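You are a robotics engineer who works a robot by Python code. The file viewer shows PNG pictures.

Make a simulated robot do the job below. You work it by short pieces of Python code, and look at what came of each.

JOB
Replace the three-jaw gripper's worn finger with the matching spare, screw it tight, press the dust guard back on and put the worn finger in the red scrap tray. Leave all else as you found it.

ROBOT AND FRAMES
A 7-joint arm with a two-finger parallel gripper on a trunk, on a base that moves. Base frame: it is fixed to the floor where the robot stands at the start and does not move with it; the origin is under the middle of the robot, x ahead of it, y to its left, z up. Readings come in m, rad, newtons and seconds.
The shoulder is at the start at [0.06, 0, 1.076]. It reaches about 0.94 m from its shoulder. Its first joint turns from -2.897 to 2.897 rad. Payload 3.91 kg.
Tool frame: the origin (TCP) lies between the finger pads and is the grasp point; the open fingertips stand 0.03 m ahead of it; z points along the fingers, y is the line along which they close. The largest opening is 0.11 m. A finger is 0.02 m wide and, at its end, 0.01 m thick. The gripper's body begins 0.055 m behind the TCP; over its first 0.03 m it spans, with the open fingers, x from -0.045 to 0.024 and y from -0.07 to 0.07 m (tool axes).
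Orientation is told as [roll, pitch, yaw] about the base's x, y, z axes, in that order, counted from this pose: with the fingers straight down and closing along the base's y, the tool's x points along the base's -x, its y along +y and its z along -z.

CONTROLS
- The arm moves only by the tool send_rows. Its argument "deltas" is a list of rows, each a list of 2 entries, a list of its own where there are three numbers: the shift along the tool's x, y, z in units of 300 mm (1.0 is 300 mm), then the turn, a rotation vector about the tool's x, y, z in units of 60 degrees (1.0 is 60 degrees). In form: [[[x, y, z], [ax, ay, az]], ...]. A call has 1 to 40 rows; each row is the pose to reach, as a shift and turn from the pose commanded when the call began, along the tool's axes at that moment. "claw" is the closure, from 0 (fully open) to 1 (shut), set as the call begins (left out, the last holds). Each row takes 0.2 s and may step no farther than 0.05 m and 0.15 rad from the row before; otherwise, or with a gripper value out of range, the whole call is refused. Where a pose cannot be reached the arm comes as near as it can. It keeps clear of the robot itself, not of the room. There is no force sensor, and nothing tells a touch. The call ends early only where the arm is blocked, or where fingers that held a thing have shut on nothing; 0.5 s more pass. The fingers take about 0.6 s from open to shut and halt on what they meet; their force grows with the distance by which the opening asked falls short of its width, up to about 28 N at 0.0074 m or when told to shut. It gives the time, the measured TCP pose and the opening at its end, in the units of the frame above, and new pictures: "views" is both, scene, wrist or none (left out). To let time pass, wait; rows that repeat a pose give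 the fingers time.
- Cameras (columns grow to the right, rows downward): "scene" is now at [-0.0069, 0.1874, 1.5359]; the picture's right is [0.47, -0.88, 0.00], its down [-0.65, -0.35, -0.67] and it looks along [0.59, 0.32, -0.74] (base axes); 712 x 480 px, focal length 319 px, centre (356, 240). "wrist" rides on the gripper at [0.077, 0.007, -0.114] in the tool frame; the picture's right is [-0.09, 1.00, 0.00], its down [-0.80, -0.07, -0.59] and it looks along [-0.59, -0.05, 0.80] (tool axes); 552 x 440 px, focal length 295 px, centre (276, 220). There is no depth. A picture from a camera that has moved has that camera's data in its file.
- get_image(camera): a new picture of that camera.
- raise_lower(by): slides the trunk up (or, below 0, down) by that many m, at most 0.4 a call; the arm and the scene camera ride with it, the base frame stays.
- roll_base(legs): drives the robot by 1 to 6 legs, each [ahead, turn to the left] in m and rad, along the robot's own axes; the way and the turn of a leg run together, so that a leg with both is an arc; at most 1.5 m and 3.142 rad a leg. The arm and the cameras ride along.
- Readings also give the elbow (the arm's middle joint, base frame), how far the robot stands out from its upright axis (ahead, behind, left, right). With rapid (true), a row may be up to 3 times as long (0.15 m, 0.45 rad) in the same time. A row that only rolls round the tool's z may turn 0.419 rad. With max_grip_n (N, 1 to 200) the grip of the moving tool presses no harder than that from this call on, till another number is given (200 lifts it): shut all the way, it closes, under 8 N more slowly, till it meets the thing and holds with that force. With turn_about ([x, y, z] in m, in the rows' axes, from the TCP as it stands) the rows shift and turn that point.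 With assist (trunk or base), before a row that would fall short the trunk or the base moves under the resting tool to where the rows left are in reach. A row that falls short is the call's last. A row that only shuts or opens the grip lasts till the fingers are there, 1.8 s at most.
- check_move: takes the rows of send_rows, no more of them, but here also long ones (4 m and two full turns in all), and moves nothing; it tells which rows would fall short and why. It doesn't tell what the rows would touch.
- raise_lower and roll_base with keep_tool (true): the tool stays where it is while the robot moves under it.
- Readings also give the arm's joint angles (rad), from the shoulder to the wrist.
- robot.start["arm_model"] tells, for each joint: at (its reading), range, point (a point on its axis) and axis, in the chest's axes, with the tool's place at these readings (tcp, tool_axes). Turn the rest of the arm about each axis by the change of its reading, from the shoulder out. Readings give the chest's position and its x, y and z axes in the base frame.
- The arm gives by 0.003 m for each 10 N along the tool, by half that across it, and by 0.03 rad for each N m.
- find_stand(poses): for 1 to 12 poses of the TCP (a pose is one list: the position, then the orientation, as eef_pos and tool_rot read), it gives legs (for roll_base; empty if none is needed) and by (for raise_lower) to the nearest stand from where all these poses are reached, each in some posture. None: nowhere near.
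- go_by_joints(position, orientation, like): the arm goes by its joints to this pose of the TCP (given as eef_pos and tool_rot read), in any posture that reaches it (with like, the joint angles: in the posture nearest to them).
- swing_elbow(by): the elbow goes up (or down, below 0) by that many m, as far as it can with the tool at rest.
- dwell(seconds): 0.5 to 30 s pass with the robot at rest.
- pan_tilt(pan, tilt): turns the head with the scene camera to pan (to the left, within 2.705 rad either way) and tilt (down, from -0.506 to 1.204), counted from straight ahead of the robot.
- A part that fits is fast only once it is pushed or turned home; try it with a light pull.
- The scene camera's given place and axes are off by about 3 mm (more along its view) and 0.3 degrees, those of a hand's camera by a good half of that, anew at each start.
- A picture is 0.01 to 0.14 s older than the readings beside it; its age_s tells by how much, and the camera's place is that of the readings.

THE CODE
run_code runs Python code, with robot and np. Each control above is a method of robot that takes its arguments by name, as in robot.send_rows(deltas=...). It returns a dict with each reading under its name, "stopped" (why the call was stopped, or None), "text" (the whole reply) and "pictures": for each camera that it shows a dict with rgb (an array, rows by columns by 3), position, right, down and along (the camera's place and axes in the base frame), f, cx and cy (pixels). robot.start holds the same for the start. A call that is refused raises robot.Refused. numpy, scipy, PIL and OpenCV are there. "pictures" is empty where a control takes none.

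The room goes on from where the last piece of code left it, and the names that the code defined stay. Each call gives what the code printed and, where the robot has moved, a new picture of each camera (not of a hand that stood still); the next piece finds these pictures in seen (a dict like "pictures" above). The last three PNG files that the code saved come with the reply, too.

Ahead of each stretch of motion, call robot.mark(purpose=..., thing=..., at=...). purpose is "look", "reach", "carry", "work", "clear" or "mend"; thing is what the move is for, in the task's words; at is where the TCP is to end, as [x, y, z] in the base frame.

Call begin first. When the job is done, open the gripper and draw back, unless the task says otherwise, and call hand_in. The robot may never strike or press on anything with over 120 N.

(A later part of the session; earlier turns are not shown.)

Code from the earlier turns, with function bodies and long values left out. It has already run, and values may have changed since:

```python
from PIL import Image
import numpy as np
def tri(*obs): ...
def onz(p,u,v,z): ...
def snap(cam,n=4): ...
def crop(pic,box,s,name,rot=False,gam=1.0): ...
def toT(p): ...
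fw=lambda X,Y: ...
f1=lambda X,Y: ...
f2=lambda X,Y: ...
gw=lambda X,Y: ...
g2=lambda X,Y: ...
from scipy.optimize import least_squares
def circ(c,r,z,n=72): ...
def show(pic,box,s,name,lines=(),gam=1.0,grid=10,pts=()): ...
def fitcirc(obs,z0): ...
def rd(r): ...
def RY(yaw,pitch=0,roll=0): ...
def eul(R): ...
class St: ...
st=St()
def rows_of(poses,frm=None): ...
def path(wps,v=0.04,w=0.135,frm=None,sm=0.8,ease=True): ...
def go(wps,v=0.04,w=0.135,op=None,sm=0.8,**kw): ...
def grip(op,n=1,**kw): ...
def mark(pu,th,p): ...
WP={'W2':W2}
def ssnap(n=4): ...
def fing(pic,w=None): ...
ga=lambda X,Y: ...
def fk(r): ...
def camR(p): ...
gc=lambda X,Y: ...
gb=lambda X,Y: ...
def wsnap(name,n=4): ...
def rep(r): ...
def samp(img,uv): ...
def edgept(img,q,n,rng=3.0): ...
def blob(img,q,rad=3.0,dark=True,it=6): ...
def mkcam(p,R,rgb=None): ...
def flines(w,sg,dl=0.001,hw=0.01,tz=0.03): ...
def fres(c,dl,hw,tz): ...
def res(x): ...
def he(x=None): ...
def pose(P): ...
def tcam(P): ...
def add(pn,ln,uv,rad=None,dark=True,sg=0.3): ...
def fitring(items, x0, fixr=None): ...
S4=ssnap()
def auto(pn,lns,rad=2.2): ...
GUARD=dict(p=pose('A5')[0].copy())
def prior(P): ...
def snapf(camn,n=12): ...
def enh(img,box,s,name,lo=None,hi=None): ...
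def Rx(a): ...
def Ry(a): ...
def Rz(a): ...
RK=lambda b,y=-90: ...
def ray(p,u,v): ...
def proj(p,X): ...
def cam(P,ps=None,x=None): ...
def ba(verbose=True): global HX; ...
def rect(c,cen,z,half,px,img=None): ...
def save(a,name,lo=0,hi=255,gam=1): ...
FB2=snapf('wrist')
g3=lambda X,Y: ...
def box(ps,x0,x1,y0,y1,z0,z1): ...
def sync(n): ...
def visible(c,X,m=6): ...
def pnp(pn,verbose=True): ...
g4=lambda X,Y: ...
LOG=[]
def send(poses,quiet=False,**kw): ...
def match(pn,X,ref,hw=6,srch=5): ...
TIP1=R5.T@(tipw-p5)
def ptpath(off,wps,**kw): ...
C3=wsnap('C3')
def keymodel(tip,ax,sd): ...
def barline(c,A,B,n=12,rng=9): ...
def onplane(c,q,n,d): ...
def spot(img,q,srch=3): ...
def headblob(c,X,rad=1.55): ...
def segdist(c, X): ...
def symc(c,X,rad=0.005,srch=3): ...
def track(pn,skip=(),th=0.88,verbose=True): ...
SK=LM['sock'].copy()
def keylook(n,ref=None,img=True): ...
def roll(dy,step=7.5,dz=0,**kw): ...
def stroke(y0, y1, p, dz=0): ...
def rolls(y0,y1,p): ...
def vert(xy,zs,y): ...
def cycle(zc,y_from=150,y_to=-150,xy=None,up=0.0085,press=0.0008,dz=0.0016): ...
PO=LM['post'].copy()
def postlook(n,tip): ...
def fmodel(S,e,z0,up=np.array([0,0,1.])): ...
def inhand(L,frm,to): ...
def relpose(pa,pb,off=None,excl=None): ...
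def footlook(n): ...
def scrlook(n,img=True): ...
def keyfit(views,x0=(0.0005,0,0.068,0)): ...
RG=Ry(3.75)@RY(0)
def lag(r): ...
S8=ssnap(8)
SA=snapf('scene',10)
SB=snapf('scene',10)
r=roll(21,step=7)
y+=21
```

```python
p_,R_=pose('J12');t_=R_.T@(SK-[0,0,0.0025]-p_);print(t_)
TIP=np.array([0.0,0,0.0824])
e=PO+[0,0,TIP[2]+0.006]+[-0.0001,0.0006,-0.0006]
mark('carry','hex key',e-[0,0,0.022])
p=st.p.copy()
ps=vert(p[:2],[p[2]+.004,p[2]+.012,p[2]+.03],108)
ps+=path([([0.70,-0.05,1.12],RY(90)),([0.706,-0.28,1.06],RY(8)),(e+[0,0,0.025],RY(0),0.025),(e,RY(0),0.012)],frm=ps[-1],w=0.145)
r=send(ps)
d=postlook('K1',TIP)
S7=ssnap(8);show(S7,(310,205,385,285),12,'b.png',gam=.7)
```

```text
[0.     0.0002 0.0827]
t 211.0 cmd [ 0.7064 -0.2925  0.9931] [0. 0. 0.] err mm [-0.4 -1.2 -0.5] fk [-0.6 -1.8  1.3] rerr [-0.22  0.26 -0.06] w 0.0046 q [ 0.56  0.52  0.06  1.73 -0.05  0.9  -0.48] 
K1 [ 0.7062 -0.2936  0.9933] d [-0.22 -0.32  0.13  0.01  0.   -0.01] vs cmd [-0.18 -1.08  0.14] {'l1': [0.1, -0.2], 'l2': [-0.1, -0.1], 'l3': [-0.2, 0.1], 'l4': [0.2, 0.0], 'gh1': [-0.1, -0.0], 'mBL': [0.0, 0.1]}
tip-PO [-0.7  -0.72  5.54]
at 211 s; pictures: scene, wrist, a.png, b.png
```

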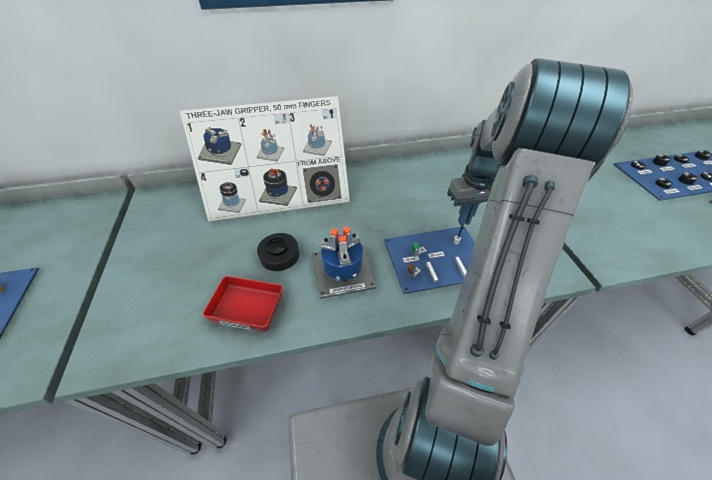

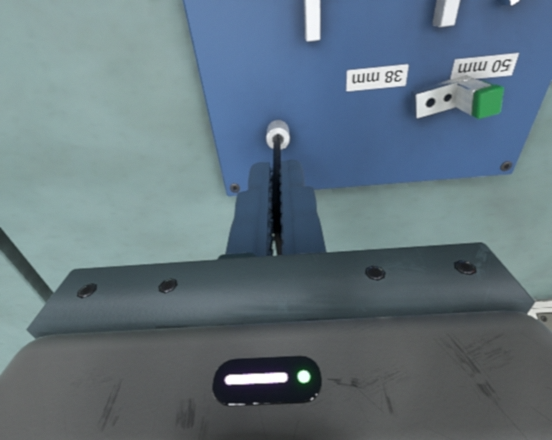

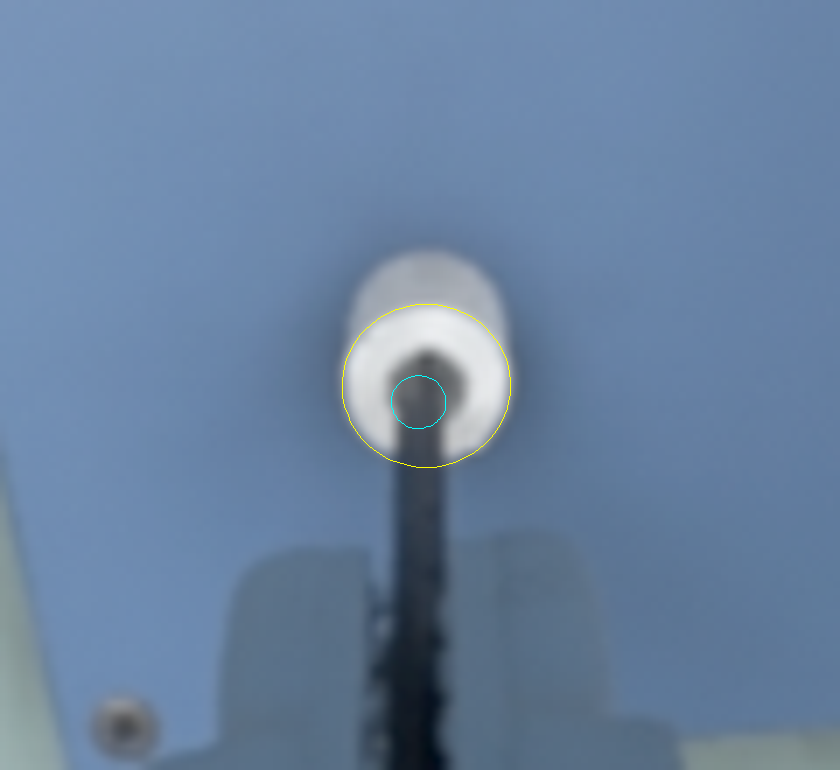

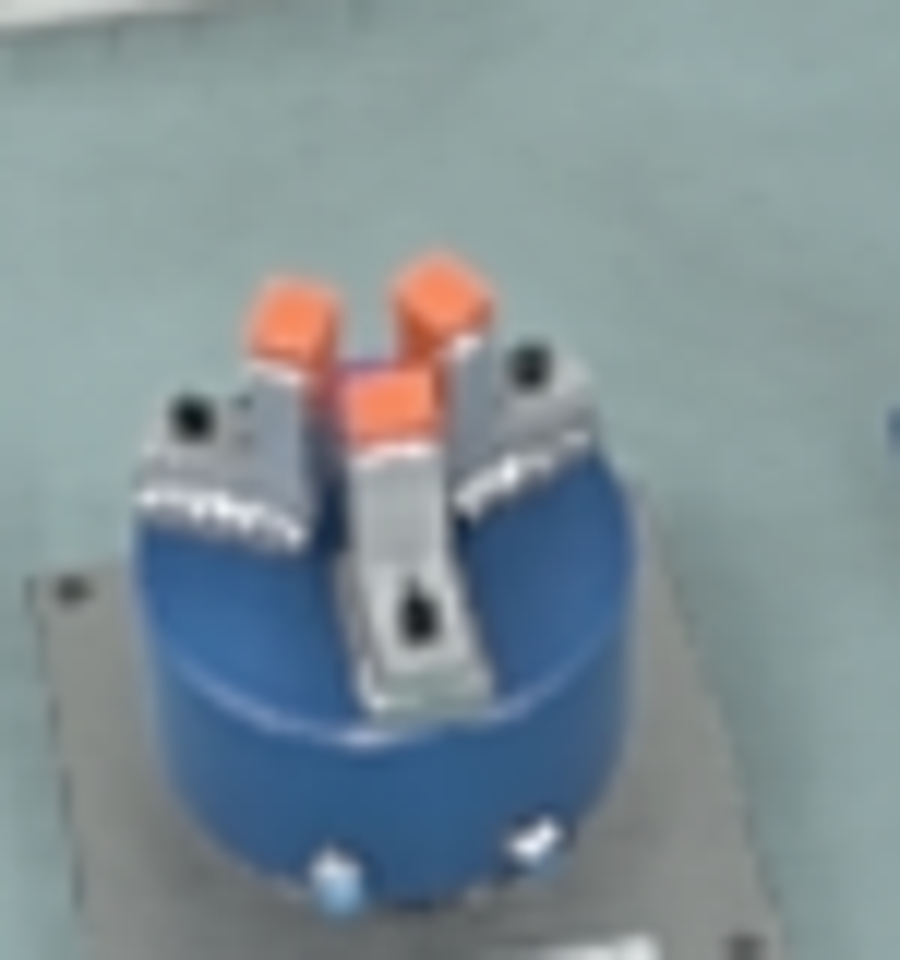

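```python
p=st.p-[d[0],d[1],0]
r=send([(p-[0,0,z],st.R) for z in (0.002,0.005,0.008,0.012,0.017,0.0205,0.0217)])
d=postlook('K2',TIP)
if d[2]<-0.014 and not r['stopped']:
    RT2=Ry(3.75)@RK(-50);tipk=PO+[0.00055,-0.0002,0]+RG[:,2]*0.0167
    KG2=tipk-RT2@TIP1+[0,0.0008,0]
    p=st.p.copy()
    mark('clear','hex key',p+[0.003,0,0.06])
    r=send([(p,st.R)]*2+path([(p+[0.003,0,0.058],st.R)],v=0.025),claw=1-0.028/0.11)
    K3=wsnap('K3');track('K3',skip=('post',))
    mark('reach','hex key',KG2)
    r=go([([0.711,-0.252,1.028],Ry(2.5)@Rx(-33)@RY(-60)),(KG2-RT2[:,2]*0.042,RT2,0.02)],op=0.024)
    K4=wsnap('K4');track('K4',skip=('post',))
    KF,e_=keyfit([('K4',0.012,0.055,8),('K3',0.03,0.064,8)]);print(KF,e_)
    ax=np.array([KF[2],KF[3],1]);ax/=np.linalg.norm(ax);tipk=PO+[KF[0],KF[1],0]-ax*0.0167;km=keymodel(tipk,ax,np.array([ax[2],0,-ax[0]]))
    show(cam('K4'),(190,50,410,270),4,'a.png',gam=0.7,lines=[circ(PO,.0085,PO[2]),km]);show(cam('K3'),(170,30,370,230),4,'b.png',gam=0.7,lines=[circ(PO,.0085,PO[2]),km])
```

```text
t 212.7 cmd [ 0.7071 -0.2918  0.9714] [0. 0. 0.] err mm [-0.3 -0.6  1.6] fk [-0.9 -1.2  1.2] rerr [-0.17  0.28 -0.04] w 0.0046 q [ 0.56  0.55  0.06  1.74 -0.05  0.85 -0.48] 
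K2 [ 0.7065 -0.2927  0.9724] d [-0.15  0.03 -0.    0.02 -0.01 -0.01] vs cmd [-0.58 -0.91  1.  ] {'l1': [0.1, -0.1], 'l2': [-0.1, -0.0], 'l3': [0.0, 0.1], 'l4': [0.2, 0.0], 'gh1': [-0.3, -0.1], 'mBL': [0.0, 0.1]}
tip-PO [ -0.36   0.2  -15.3 ]
t 214.6 cmd [ 0.7101 -0.2918  1.0294] [0. 0. 0.] err mm [ 0.6 -1.8  1.8] fk [-0.4 -1.2  1. ] rerr [-0.06  0.31 -0.02] w 0.0288 q [ 0.56  0.48  0.06  1.68 -0.04  0.99 -0.48] 
K3 [ 0.71   -0.2936  1.0306] d [-0.75 -0.21 -0.4  -0.02  0.03 -0.  ] vs cmd [-0.18 -1.83  1.16] {'l1': [0.1, 0.0], 'l2': [-0.1, 0.0], 'l3': [0.0, -0.1], 'l4': [0.2, -0.1], 'gh1': [-0.2, -0.1], 'mBL': [-0.0, 0.0]}
t 218.1 cmd [ 0.7125 -0.2425  0.9895] [ -5.8 -49.9 -85.5] err mm [-0.7 -3.1  0.1] fk [ 0.  -1.8  1. ] rerr [0.12 0.02 0.19] w 0.0232 q [-0.43  0.65 -0.69  1.96 -0.77  0.71  2.01] 
K4 [ 0.7119 -0.244   0.9909] d [ 0.08  0.25  0.48 -0.01 -0.   -0.01] vs cmd [-0.62 -1.47  1.42] {'mBR': [0.1, 0.0], 'mFR': [-0.1, 0.0]}
[ 0.0005  0.0001  0.0662 -0.0008] [ 0.1 -0.1  0.  -0.   0.  -0.  -0.   0.1 -0.   0.1 -0.1  0.   0.   0.  -0.   0.   0.  -0.   0.   0.   0.  -0.  -0.  -0. ]
at 218 s; pictures: scene, wrist, a.png, b.png
```

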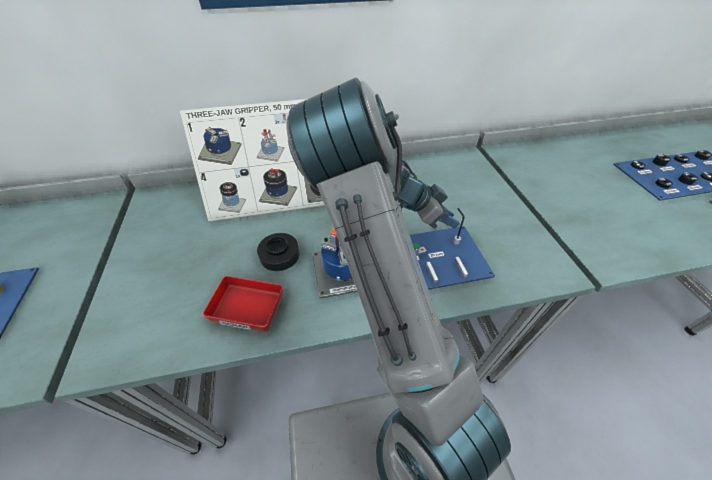

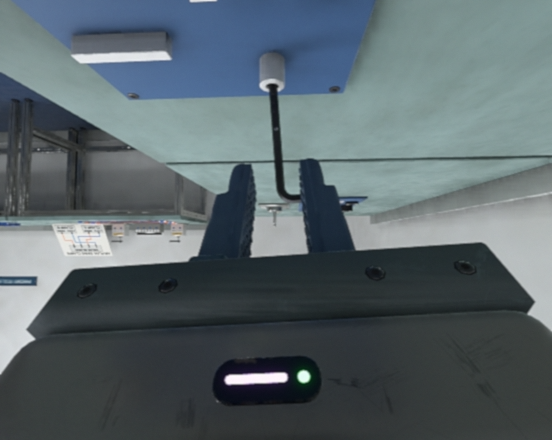

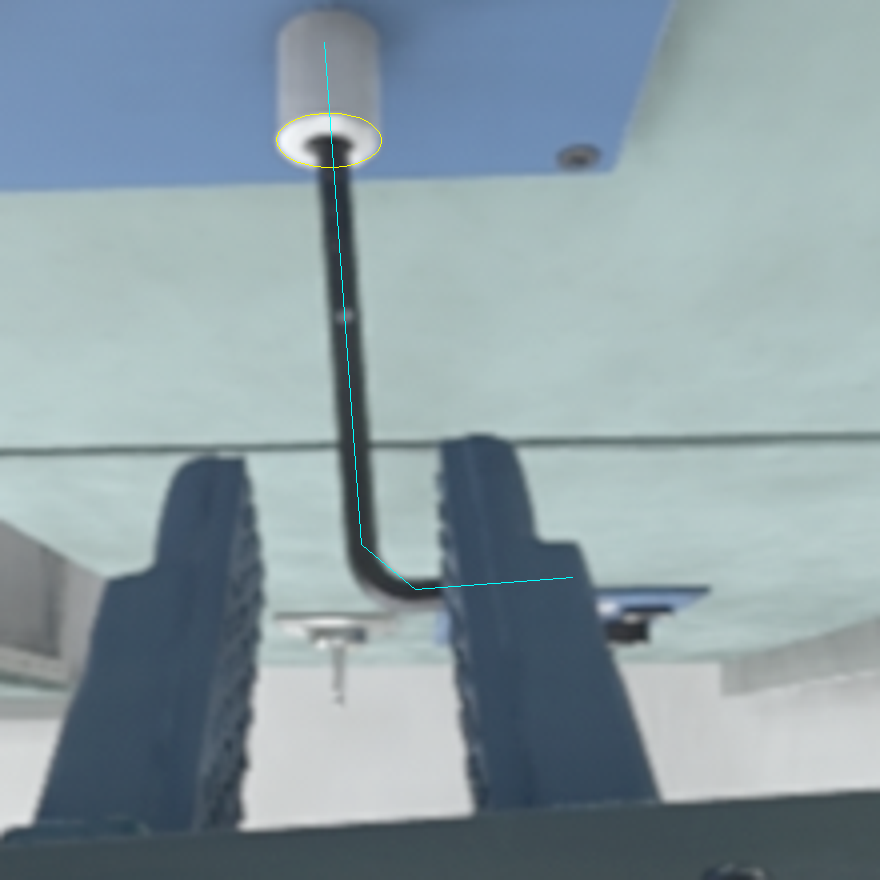

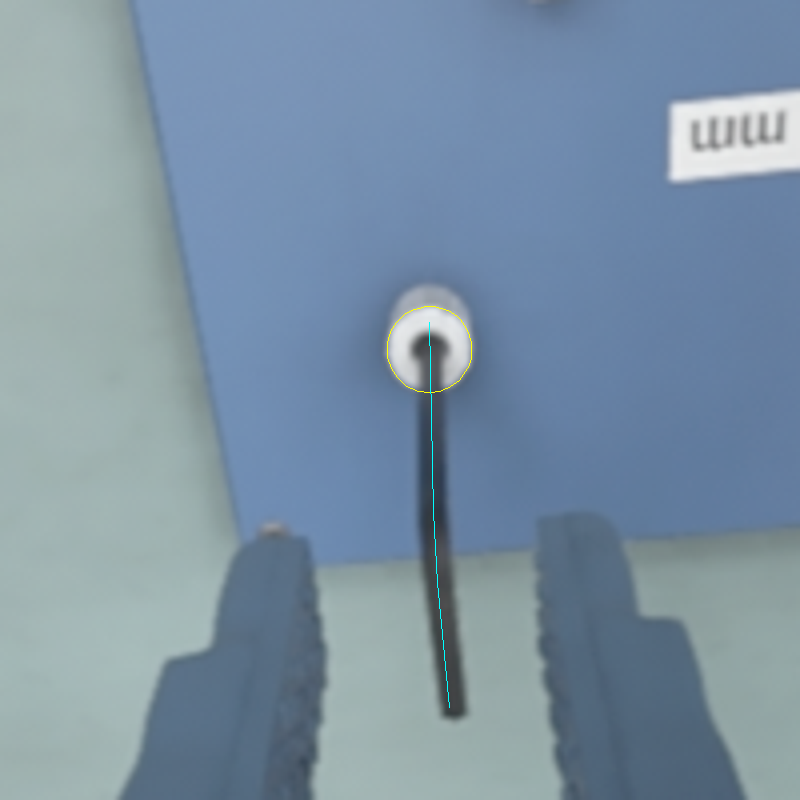

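```python
KG2=tipk-RT2@TIP1+[0,0.0008,0]
r=go([(KG2+[0.0006,0.0013,-0.0008],RT2)],v=0.016,op=0.016)
K5=wsnap('K5');track('K5',skip=('post',));dd=KG2-pose('K5')[0];print(dd)
r=send([(st.p+dd*[1,0.7,0.5],st.R)]*3,claw=1.0)
K6=wsnap('K6');track('K6',skip=('post',));p_,R_=pose('K6');TIP3=R_.T@(tipk-p_);print(TIP3,TIP1)
print(blob(K6['rgb'],(275,160.3),2.2,False),blob(C3['rgb'],(275,160.3),2.2,False))
show(cam('K6'),(190,50,410,270),4,'a.png',gam=0.7,lines=[circ(PO,.0085,PO[2])])
```

```text
t 219.4 cmd [ 0.7112 -0.2731  0.9617] [ -5.8 -49.9 -85.5] err mm [ 0.3 -1.9  0.4] fk [-0.7 -2.3  0.6] rerr [0.1  0.06 0.14] w 0.0155 q [-0.37  0.73 -0.7   1.96 -0.79  0.61  2.03] 
K5 [ 0.7109 -0.2753  0.9633] d [ 0.27 -0.38  1.21  0.   -0.01 -0.14] vs cmd [-0.32 -2.26  1.52] {'l3': [0.3, 0.2], 'l4': [-0.0, -0.1], 'mBR': [-0.0, 0.0], 'mFR': [-0.2, -0.0]}
[-0.0003  0.001  -0.0007]
t 220.3 cmd [ 0.711  -0.2724  0.9614] [ -5.8 -49.9 -85.5] err mm [-0.8 -2.3  1.4] fk [-0.8 -1.9  0.4] rerr [ 0.09 -0.11  0.24] w 0.0045 q [-0.38  0.73 -0.7   1.97 -0.79  0.61  2.04] 
K6 [ 0.7102 -0.2745  0.9629] d [ 0.14  0.54 -0.07 -0.01 -0.05 -0.06] vs cmd [-0.72 -2.09  1.58] {'l4': [0.1, -0.1], 'mBR': [0.0, 0.1], 'mFR': [-0.1, -0.0]}
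[0.0451 0.0002 0.062 ] [0.0452 0.0001 0.0612]
[275.4962 159.7716] [275.1719 160.5318]
at 220 s; pictures: scene, wrist, a.png
```

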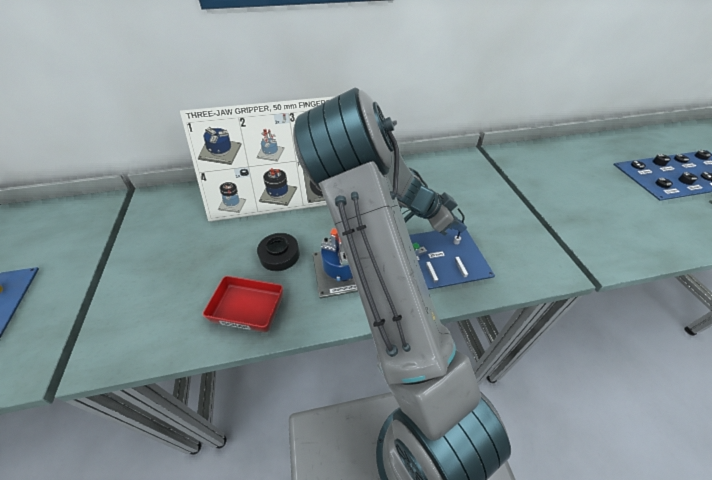

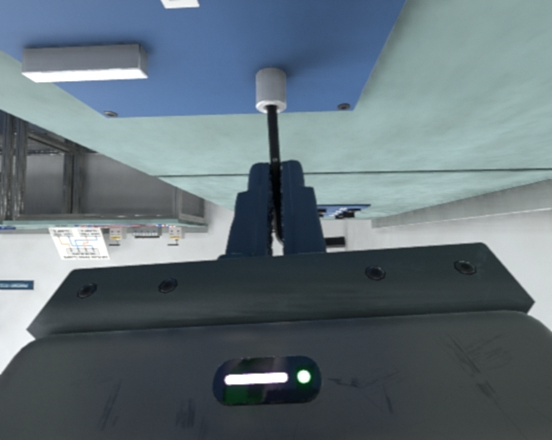

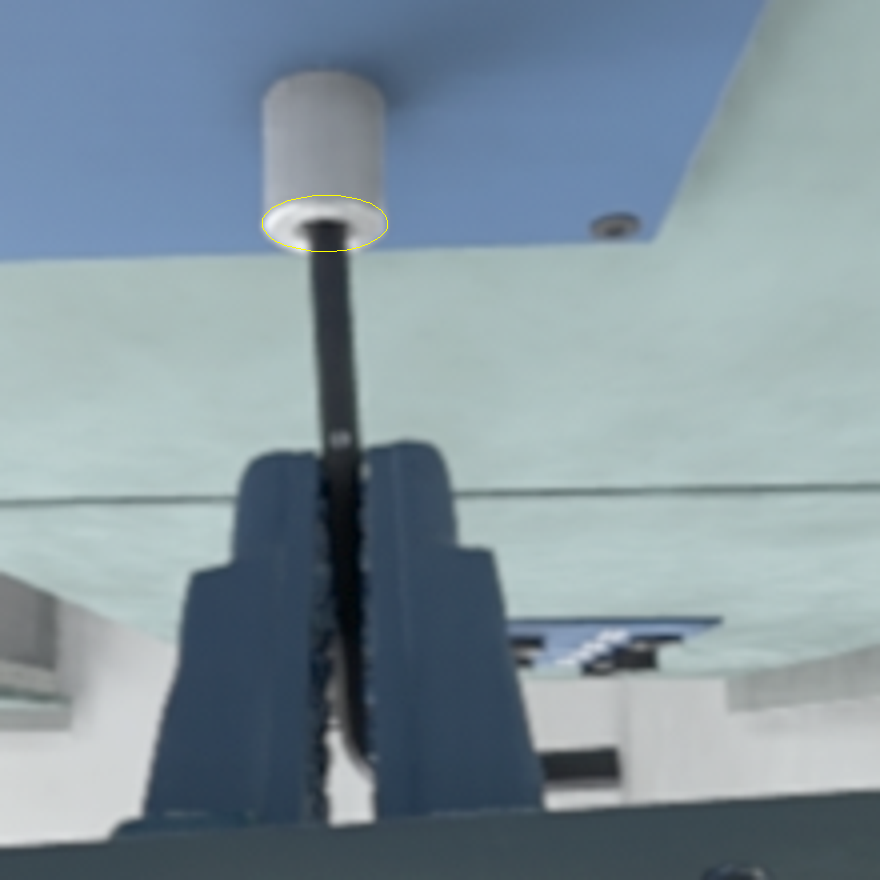

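```python
tw=np.array([0.6061,-0.1764,0.9030])
ps=ptpath(TIP3,[(st.p+st.R@TIP3+ax*0.028,RT2,0.012),([0.69,-0.275,0.945],RK(-40)),([0.618,-0.195,0.945],RK(28)),(tw+[0,0.001,0.02],RK(40),0.025),(tw+[0,0.001,0.003],RK(40),0.01)])
mark('carry','hex key',ps[-1][0]-[0,0,0.003])
r=send(ps)
K7=wsnap('K7');track('K7',skip=('post',));p_,R_=pose('K7');dd=tw-(p_+R_@TIP3);print(dd)
show(cam('K7'),(200,40,420,270),4,'a.png',gam=0.7);show(cam('B5'),(200,40,420,270),4,'b.png',gam=0.7)
```

```text
t 224.1 cmd [ 0.6059 -0.2498  0.9245] [  0.  40. -90.] err mm [0.5 0.8 0.7] fk [-0.3 -0.1  0.9] rerr [ 0.2  -0.18 -0.01] w 0.0045 q [ 0.72  0.67 -0.08  1.88  0.56  1.2   0.4 ] 
K7 [ 0.6057 -0.2497  0.9251] d [-0.38 -0.54  0.13  0.01  0.   -0.03] vs cmd [-0.24  0.14  0.54] {'l1': [-0.1, -0.0], 'l2': [0.0, 0.1], 'l3': [-0.0, 0.1], 'l4': [-0.2, 0.1], 'gh1': [0.2, -0.1]}
[ 0.0002 -0.0012 -0.0038]
at 224 s; pictures: scene, wrist, a.png, b.png
```

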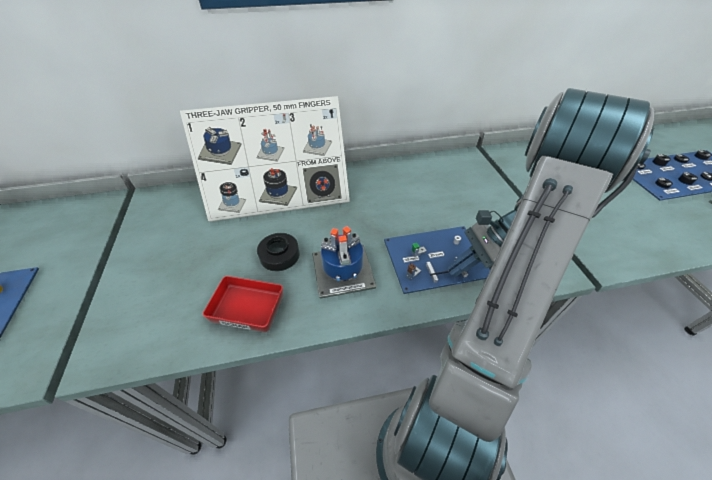

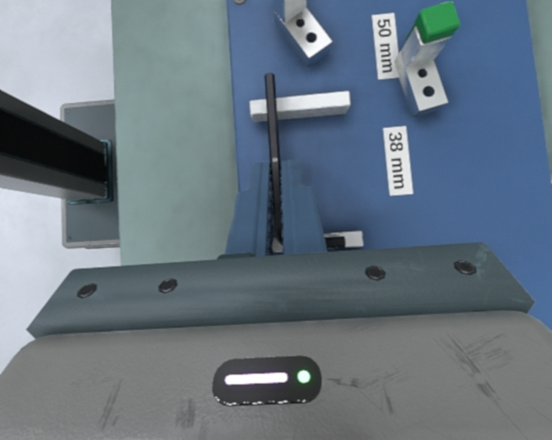

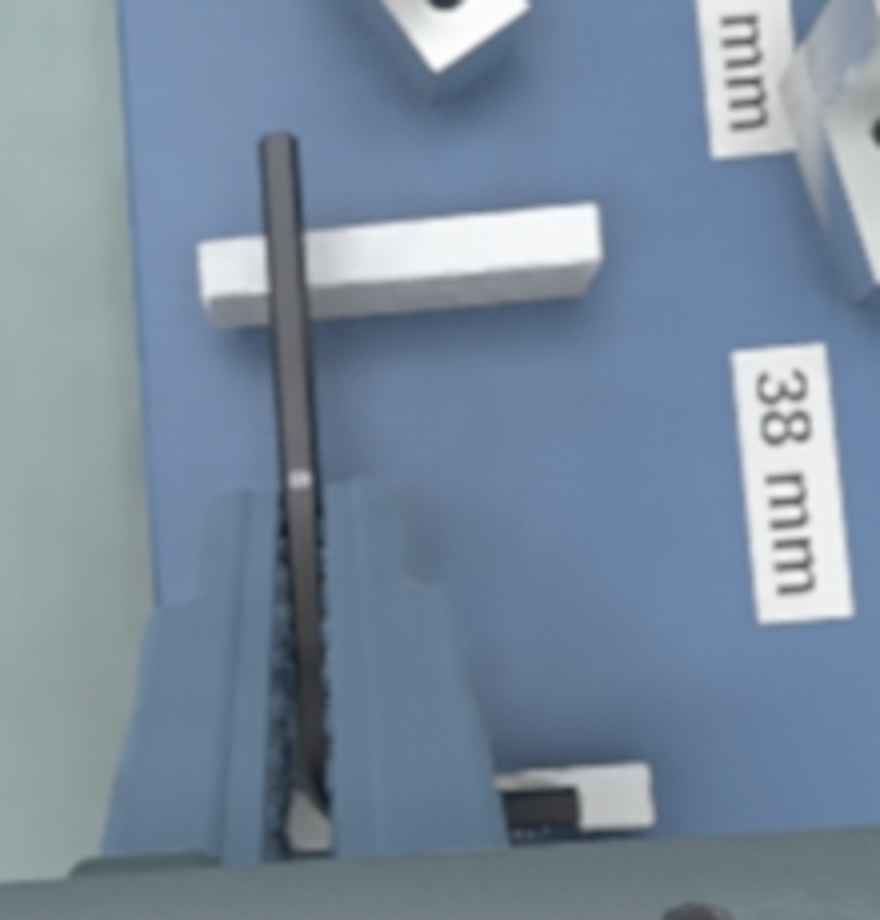

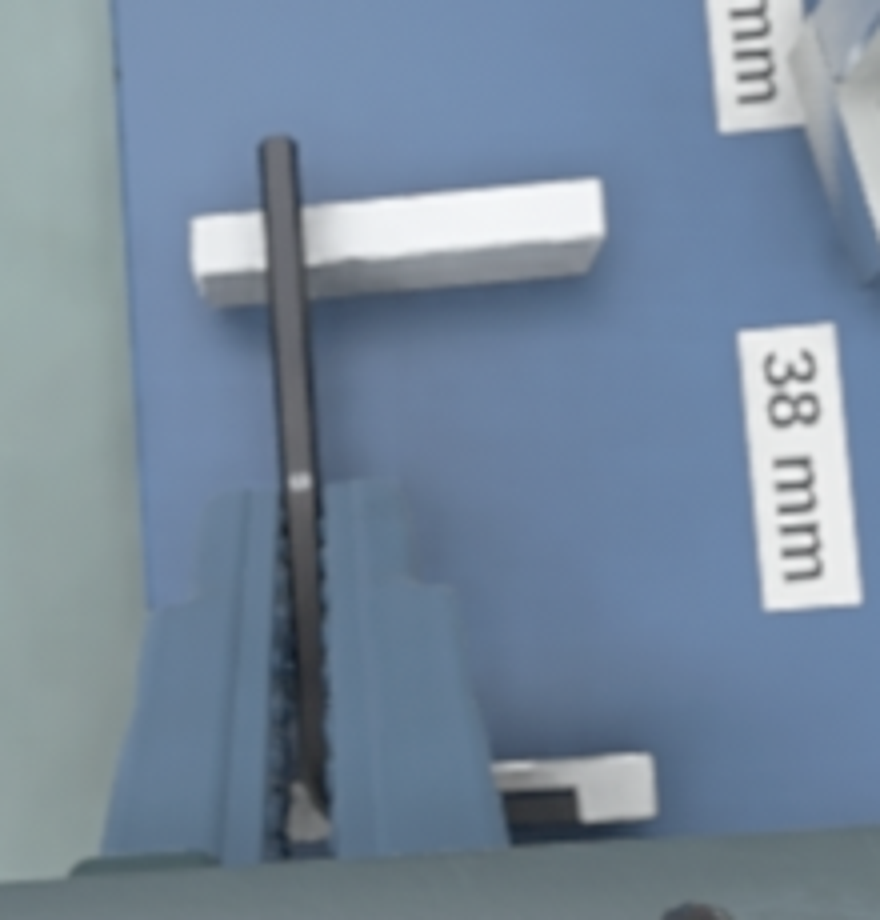

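```python
p=st.p+[0.0002,-0.0009,0]
r=send([(p-[0,0,z],st.R) for z in (0.0015,0.003,0.0038)])
p=st.p.copy()
mark('clear','hex key',p+[0,-0.005,0.04])
r=send([(p,st.R)]*2+path([(p+[0,-0.005,0.04],st.R)],v=0.018),claw=1-0.02/0.11)
K8=wsnap('K8');track('K8',skip=('post',))
mark('reach','dust guard',GUARD['p'])
r=go([([0.65,-0.17,1.0],RK(28,-85)),([0.695,-0.074,1.01],RK(15,-80))],op=0.05)
K9=wsnap('K9',8);track('K9');FK=snapf('wrist',12)
save(np.hstack([rect(cam('B2'),SK,SK[2],0.0075,2.5e-5,FB2),rect(cam('K9'),SK,SK[2],0.0075,2.5e-5,FK)]).mean(2),'a.png',10,75)
save(np.hstack([rect(cam(n),[0.625,-0.222],0.9035,0.06,2e-4) for n in ('B3','K8')]),'b.png',gam=.7)
```

```text
t 225.0 cmd [ 0.6061 -0.2507  0.9207] [  0.  40. -90.] err mm [-0.3 -1.1  0.9] fk [ 0.5 -0.4  1.4] rerr [ 0.1  -0.21  0.01] w 0.0045 q [ 0.72  0.68 -0.08  1.88  0.56  1.19  0.4 ] 
t 226.9 cmd [ 0.6061 -0.2557  0.9607] [  0.  40. -90.] err mm [-1.  -1.9  1.2] fk [-0.8 -1.9  1.2] rerr [-0.   -0.11 -0.06] w 0.0198 q [ 0.72  0.6  -0.09  1.86  0.54  1.28  0.44] 
K8 [ 0.605  -0.2572  0.9615] d [ 0.09  0.43 -0.15  0.01  0.    0.  ] vs cmd [-1.08 -1.52  0.72] {'l1': [0.0, 0.0], 'l2': [0.0, 0.1], 'l3': [-0.1, -0.1], 'l4': [-0.0, -0.2], 'gh1': [0.0, 0.1]}
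t 228.8 cmd [ 0.695 -0.074  1.01 ] [  2.7  14.8 -79.7] err mm [ 1.1 -0.2  2.1] fk [ 0.9 -0.5  1.9] rerr [ 0.03  0.12 -0.17] w 0.0497 q [ 0.18  0.35 -0.02  1.97  0.34  0.91  0.97] 
K9 [ 0.6964 -0.0742  1.0117] d [ 0.56 -0.13 -0.33 -0.01 -0.03  0.03] vs cmd [ 1.35 -0.24  1.68] {'pFR': [0.1, 0.4], 'pBR': [0.0, -0.2], 'mFL': [-0.1, -0.2]}
at 229 s; pictures: scene, wrist, a.png, b.png
```

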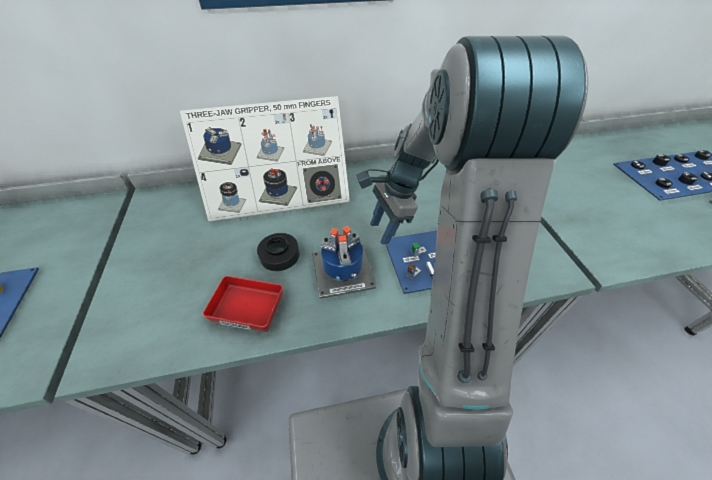

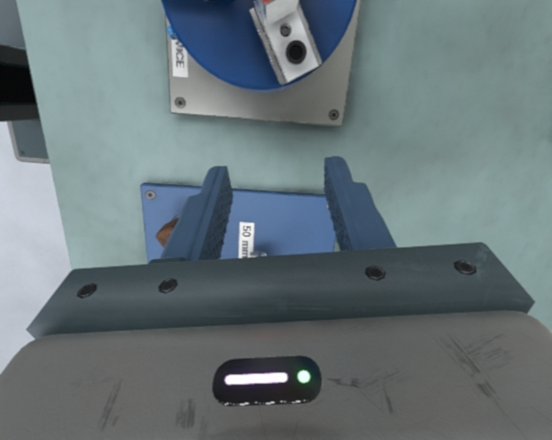

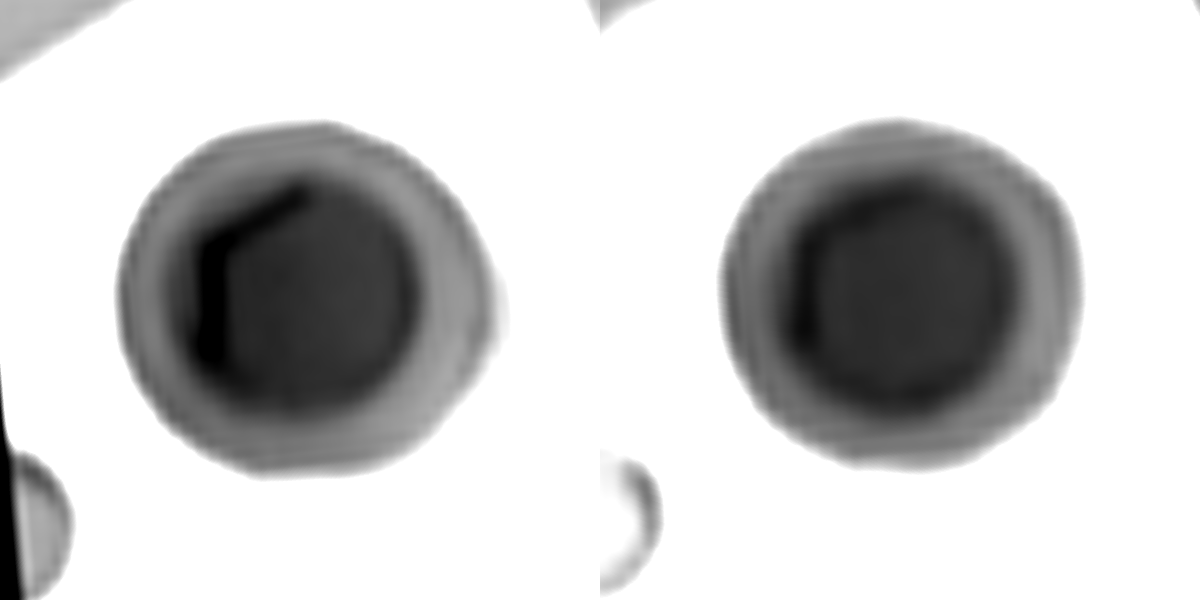

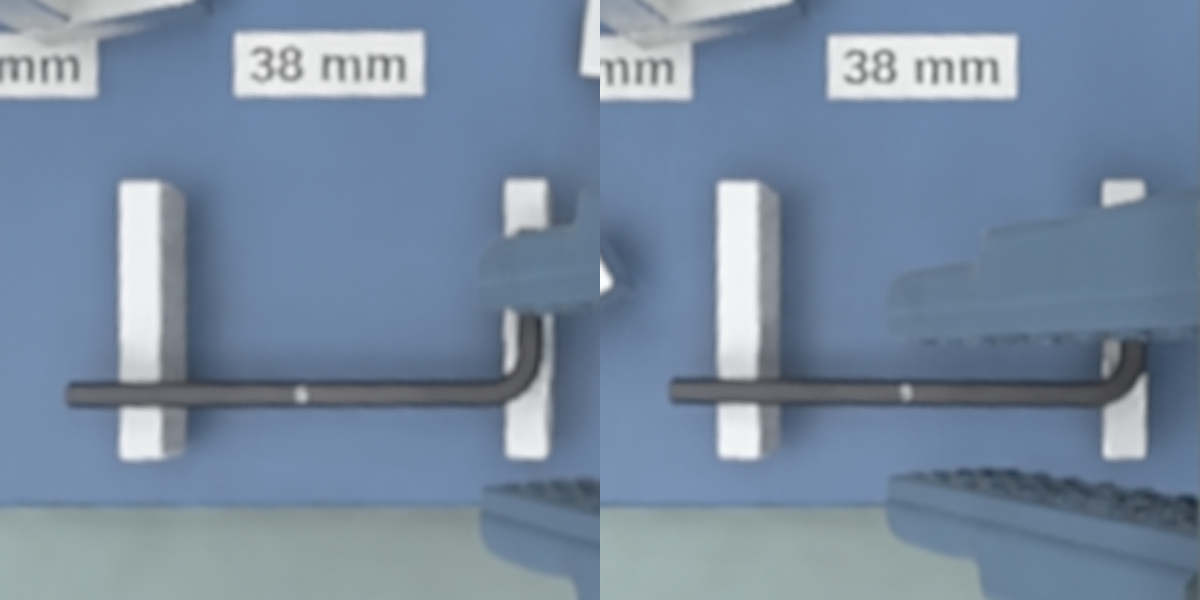

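```python
GC=np.array([0.7651,0.1833,0.9435])
r=go([([0.70,-0.045,1.07],RK(8,-62)),([0.755,0.15,1.07],RY(-8)),(GC+[0,0.001,0.07],RY(0)),(GC+[0,0.001,0.025],RY(0),0.022)],op=0.072)
L1=wsnap('L1');track('L1')
g=fitring([('L1',-45,45),('L1',105,125),('L1',-125,-105)],[.765,.1835,.0523,.913],fixr=0.0523);print(g);g=g[0]
show(cam('L1'),(160,20,400,260),4,'a.png',gam=0.6,lines=[circ(g,g[2],g[3])])
```

```text
t 232.2 cmd [0.7651 0.1843 0.9685] [0. 0. 0.] err mm [ 0.2 -2.5  0.2] fk [-0.8 -0.9  0.6] rerr [-0.08  0.18 -0.27] w 0.0714 q [-0.23  0.65  0.27  1.61 -0.2   0.92  0.56] 
L1 [0.7653 0.1835 0.9688] d [ 0.39  0.81 -0.25  0.03 -0.01  0.01] vs cmd [ 0.18 -0.76  0.32] {'pBL': [0.1, 0.0]}
(array([0.767 , 0.185 , 0.0523, 0.9095]), np.float64(0.73))
at 232 s; pictures: scene, wrist, a.png
```

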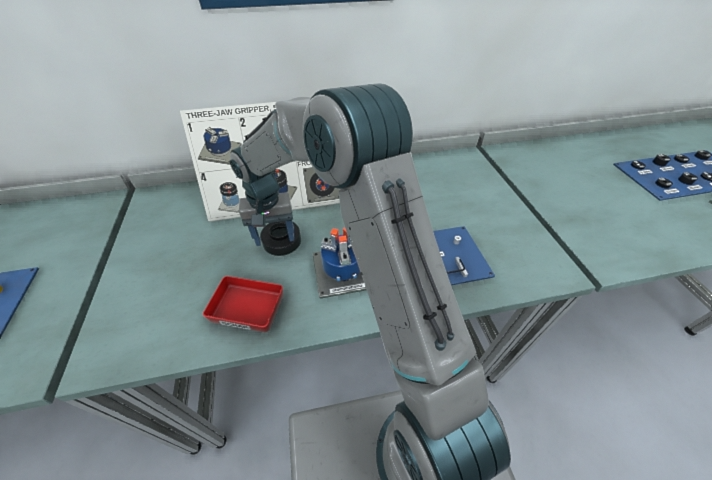

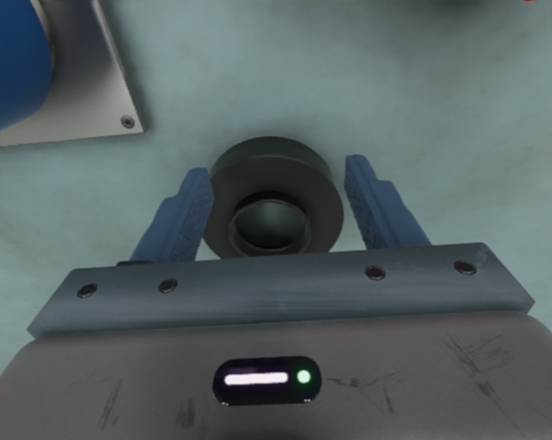

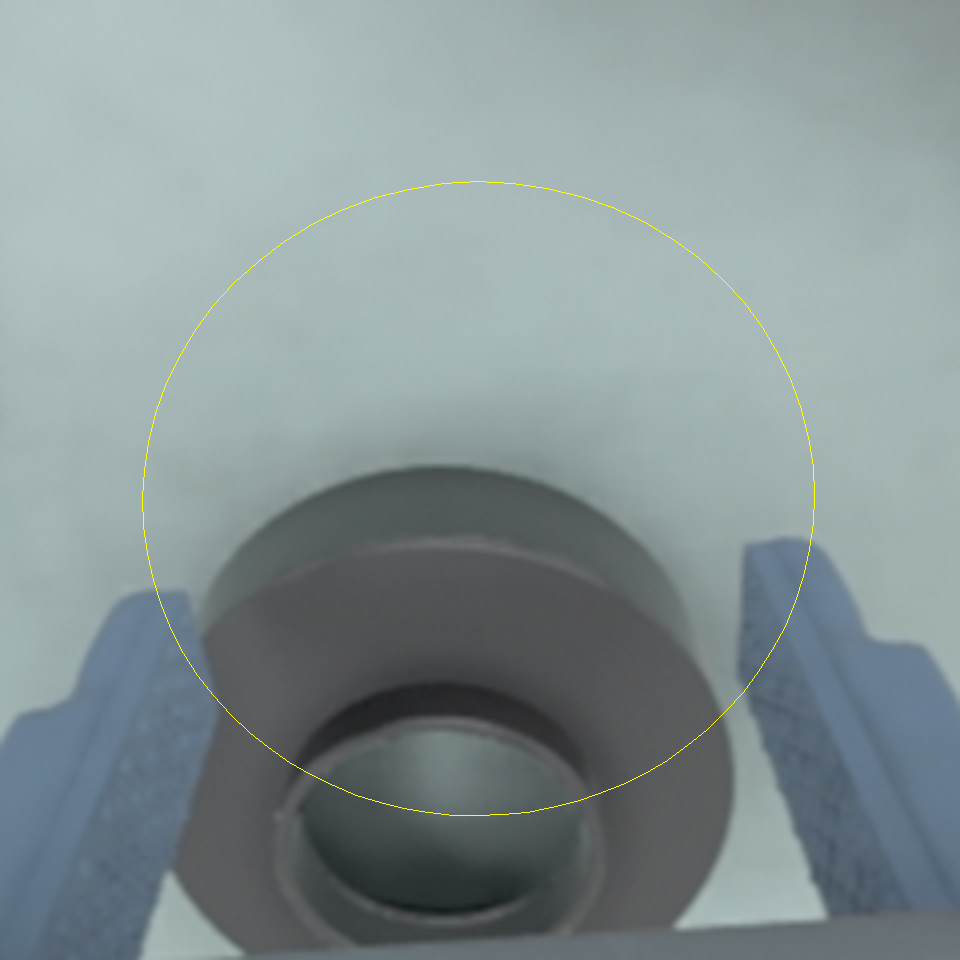

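```python
c=cam('L1');X=np.array([onz(c,160+a/4,20+b/4,0.9132) for a,b in [(440,540),(735,780),(690,910),(180,880),(620,590),(260,597)]])
s=least_squares(lambda x:np.linalg.norm(X[:,:2]-x[:2],axis=1)-x[2],[.82,.18,.052]);print(s.x,s.fun)
g=fitring([('L1',55,100),('L1',-65,-45),('L1',140,220)],[*s.x[:2],.0523,.9132],fixr=0.0523);print(g);g=g[0]
L1b=wsnap('L1b');print(np.abs(L1b['rgb'].astype(float)-L1['rgb']).mean())
show(c,(160,100,400,270),5,'a.png',gam=0.6,lines=[circ(g,g[2],g[3]),circ(g,g[2],g[3]-.03),circ(g,.028,g[3]+.009)])
S9=ssnap()
Image.fromarray(np.vstack([S4['rgb'][80:340,150:520],S9['rgb'][80:340,150:520]])).resize((925,1300),Image.BICUBIC).save('b.png')
print([np.round(p,3).tolist() for p,_ in LOG[-1]['poses']]);print(st.last['text'])
```

```text
[0.8151 0.1747 0.0521] [ 0.0004 -0.0003  0.0001  0.0001  0.0002 -0.0005]
(array([0.8161, 0.1741, 0.0523, 0.9126]), np.float64(0.26))
0.6227272727272727
[[0.696, -0.068, 1.021], [0.698, -0.057, 1.044], [0.701, -0.044, 1.063], [0.706, -0.022, 1.07], [0.714, 0.004, 1.07], [0.721, 0.03, 1.07], [0.729, 0.056, 1.07], [0.736, 0.082, 1.07], [0.743, 0.109, 1.07], [0.751, 0.135, 1.069], [0.757, 0.158, 1.054], [0.763, 0.176, 1.026], [0.765, 0.184, 1.0], [0.765, 0.184, 0.979], [0.765, 0.184, 0.968]]
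time: 232.2
eef_pos: [0.6587, 0.4299, 0.9687]
tool_rot: [-0.002, 0.002, 0.341]
gripper_width: 0.0714
joint angles: [-0.23, 0.646, 0.267, 1.606, -0.201, 0.92, 0.565]
elbow: [0.4673, 0.1999, 1.3578]
joints allow a turn about the tool's z of: [3.316, -4.189]
trunk travel left (down, up): [-0.521, 0.089]
robot x, y, heading: [0.1997, 0.0333, 0.34]
stands out: [0.625, 0.251, 0.28, 0.258]
chest position: [0.1977, 0.0333, 1.0761]
chest axes: [[0.9438, 0.3305, -0.0002], [-0.3305, 0.9438, -0.0001], [0.0002, 0.0002, 1.0]]
head pan, tilt: [-0.201, 0.836]
at 232 s; pictures: a.png, b.png
```

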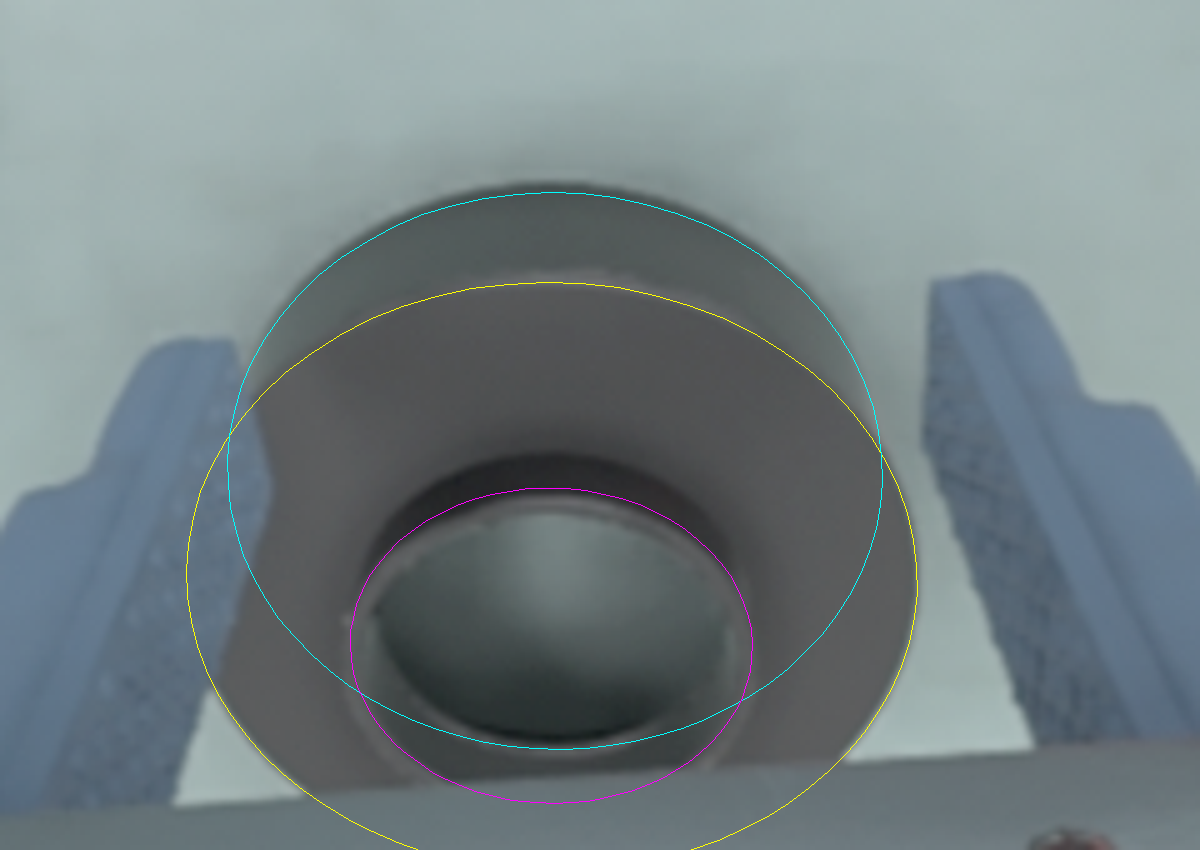

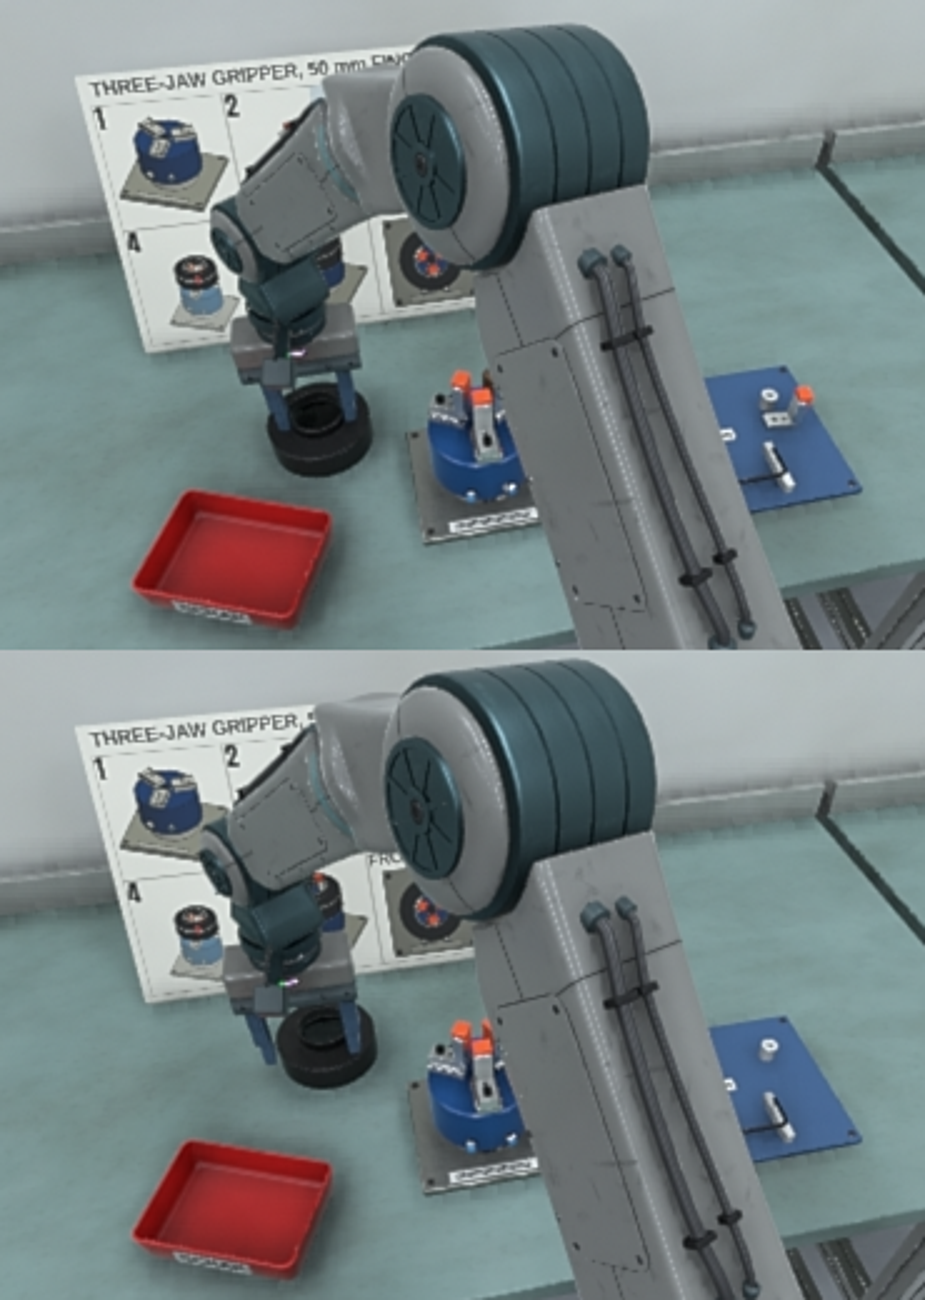

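```python
GC=np.array([0.8147,0.1746,0.9432])
mark('reach','dust guard',GC)
r=go([(GC+[0.0003,0.0006,0.018],RY(0))],v=0.022)
L2=wsnap('L2');track('L2')
g=fitring([('L2',-35,35),('L2',105,125),('L2',-125,-105)],[*GC[:2],.0523,.913],fixr=0.0523);print(g,pose('L2')[0]);g=g[0]
show(cam('L2'),(160,20,400,260),4,'a.png',gam=0.6,lines=[circ(g,g[2],g[3])])
```

```text
t 233.5 cmd [0.815  0.1752 0.9612] [0. 0. 0.] err mm [-1.8 -1.5  0.7] fk [-0.9 -0.9  1.8] rerr [ 0.01  0.13 -0.26] w 0.0714 q [-0.21  0.75  0.26  1.42 -0.21  1.    0.51] 
L2 [0.8151 0.1738 0.9623] d [ 0.77 -0.52  0.26 -0.02 -0.01  0.03] vs cmd [ 0.11 -1.45  1.09] {'pBL': [-0.0, 0.0]}
(array([0.8153, 0.1741, 0.0523, 0.9139]), np.float64(0.03)) [0.8151 0.1738 0.9623]
at 233 s; pictures: scene, wrist, a.png
```

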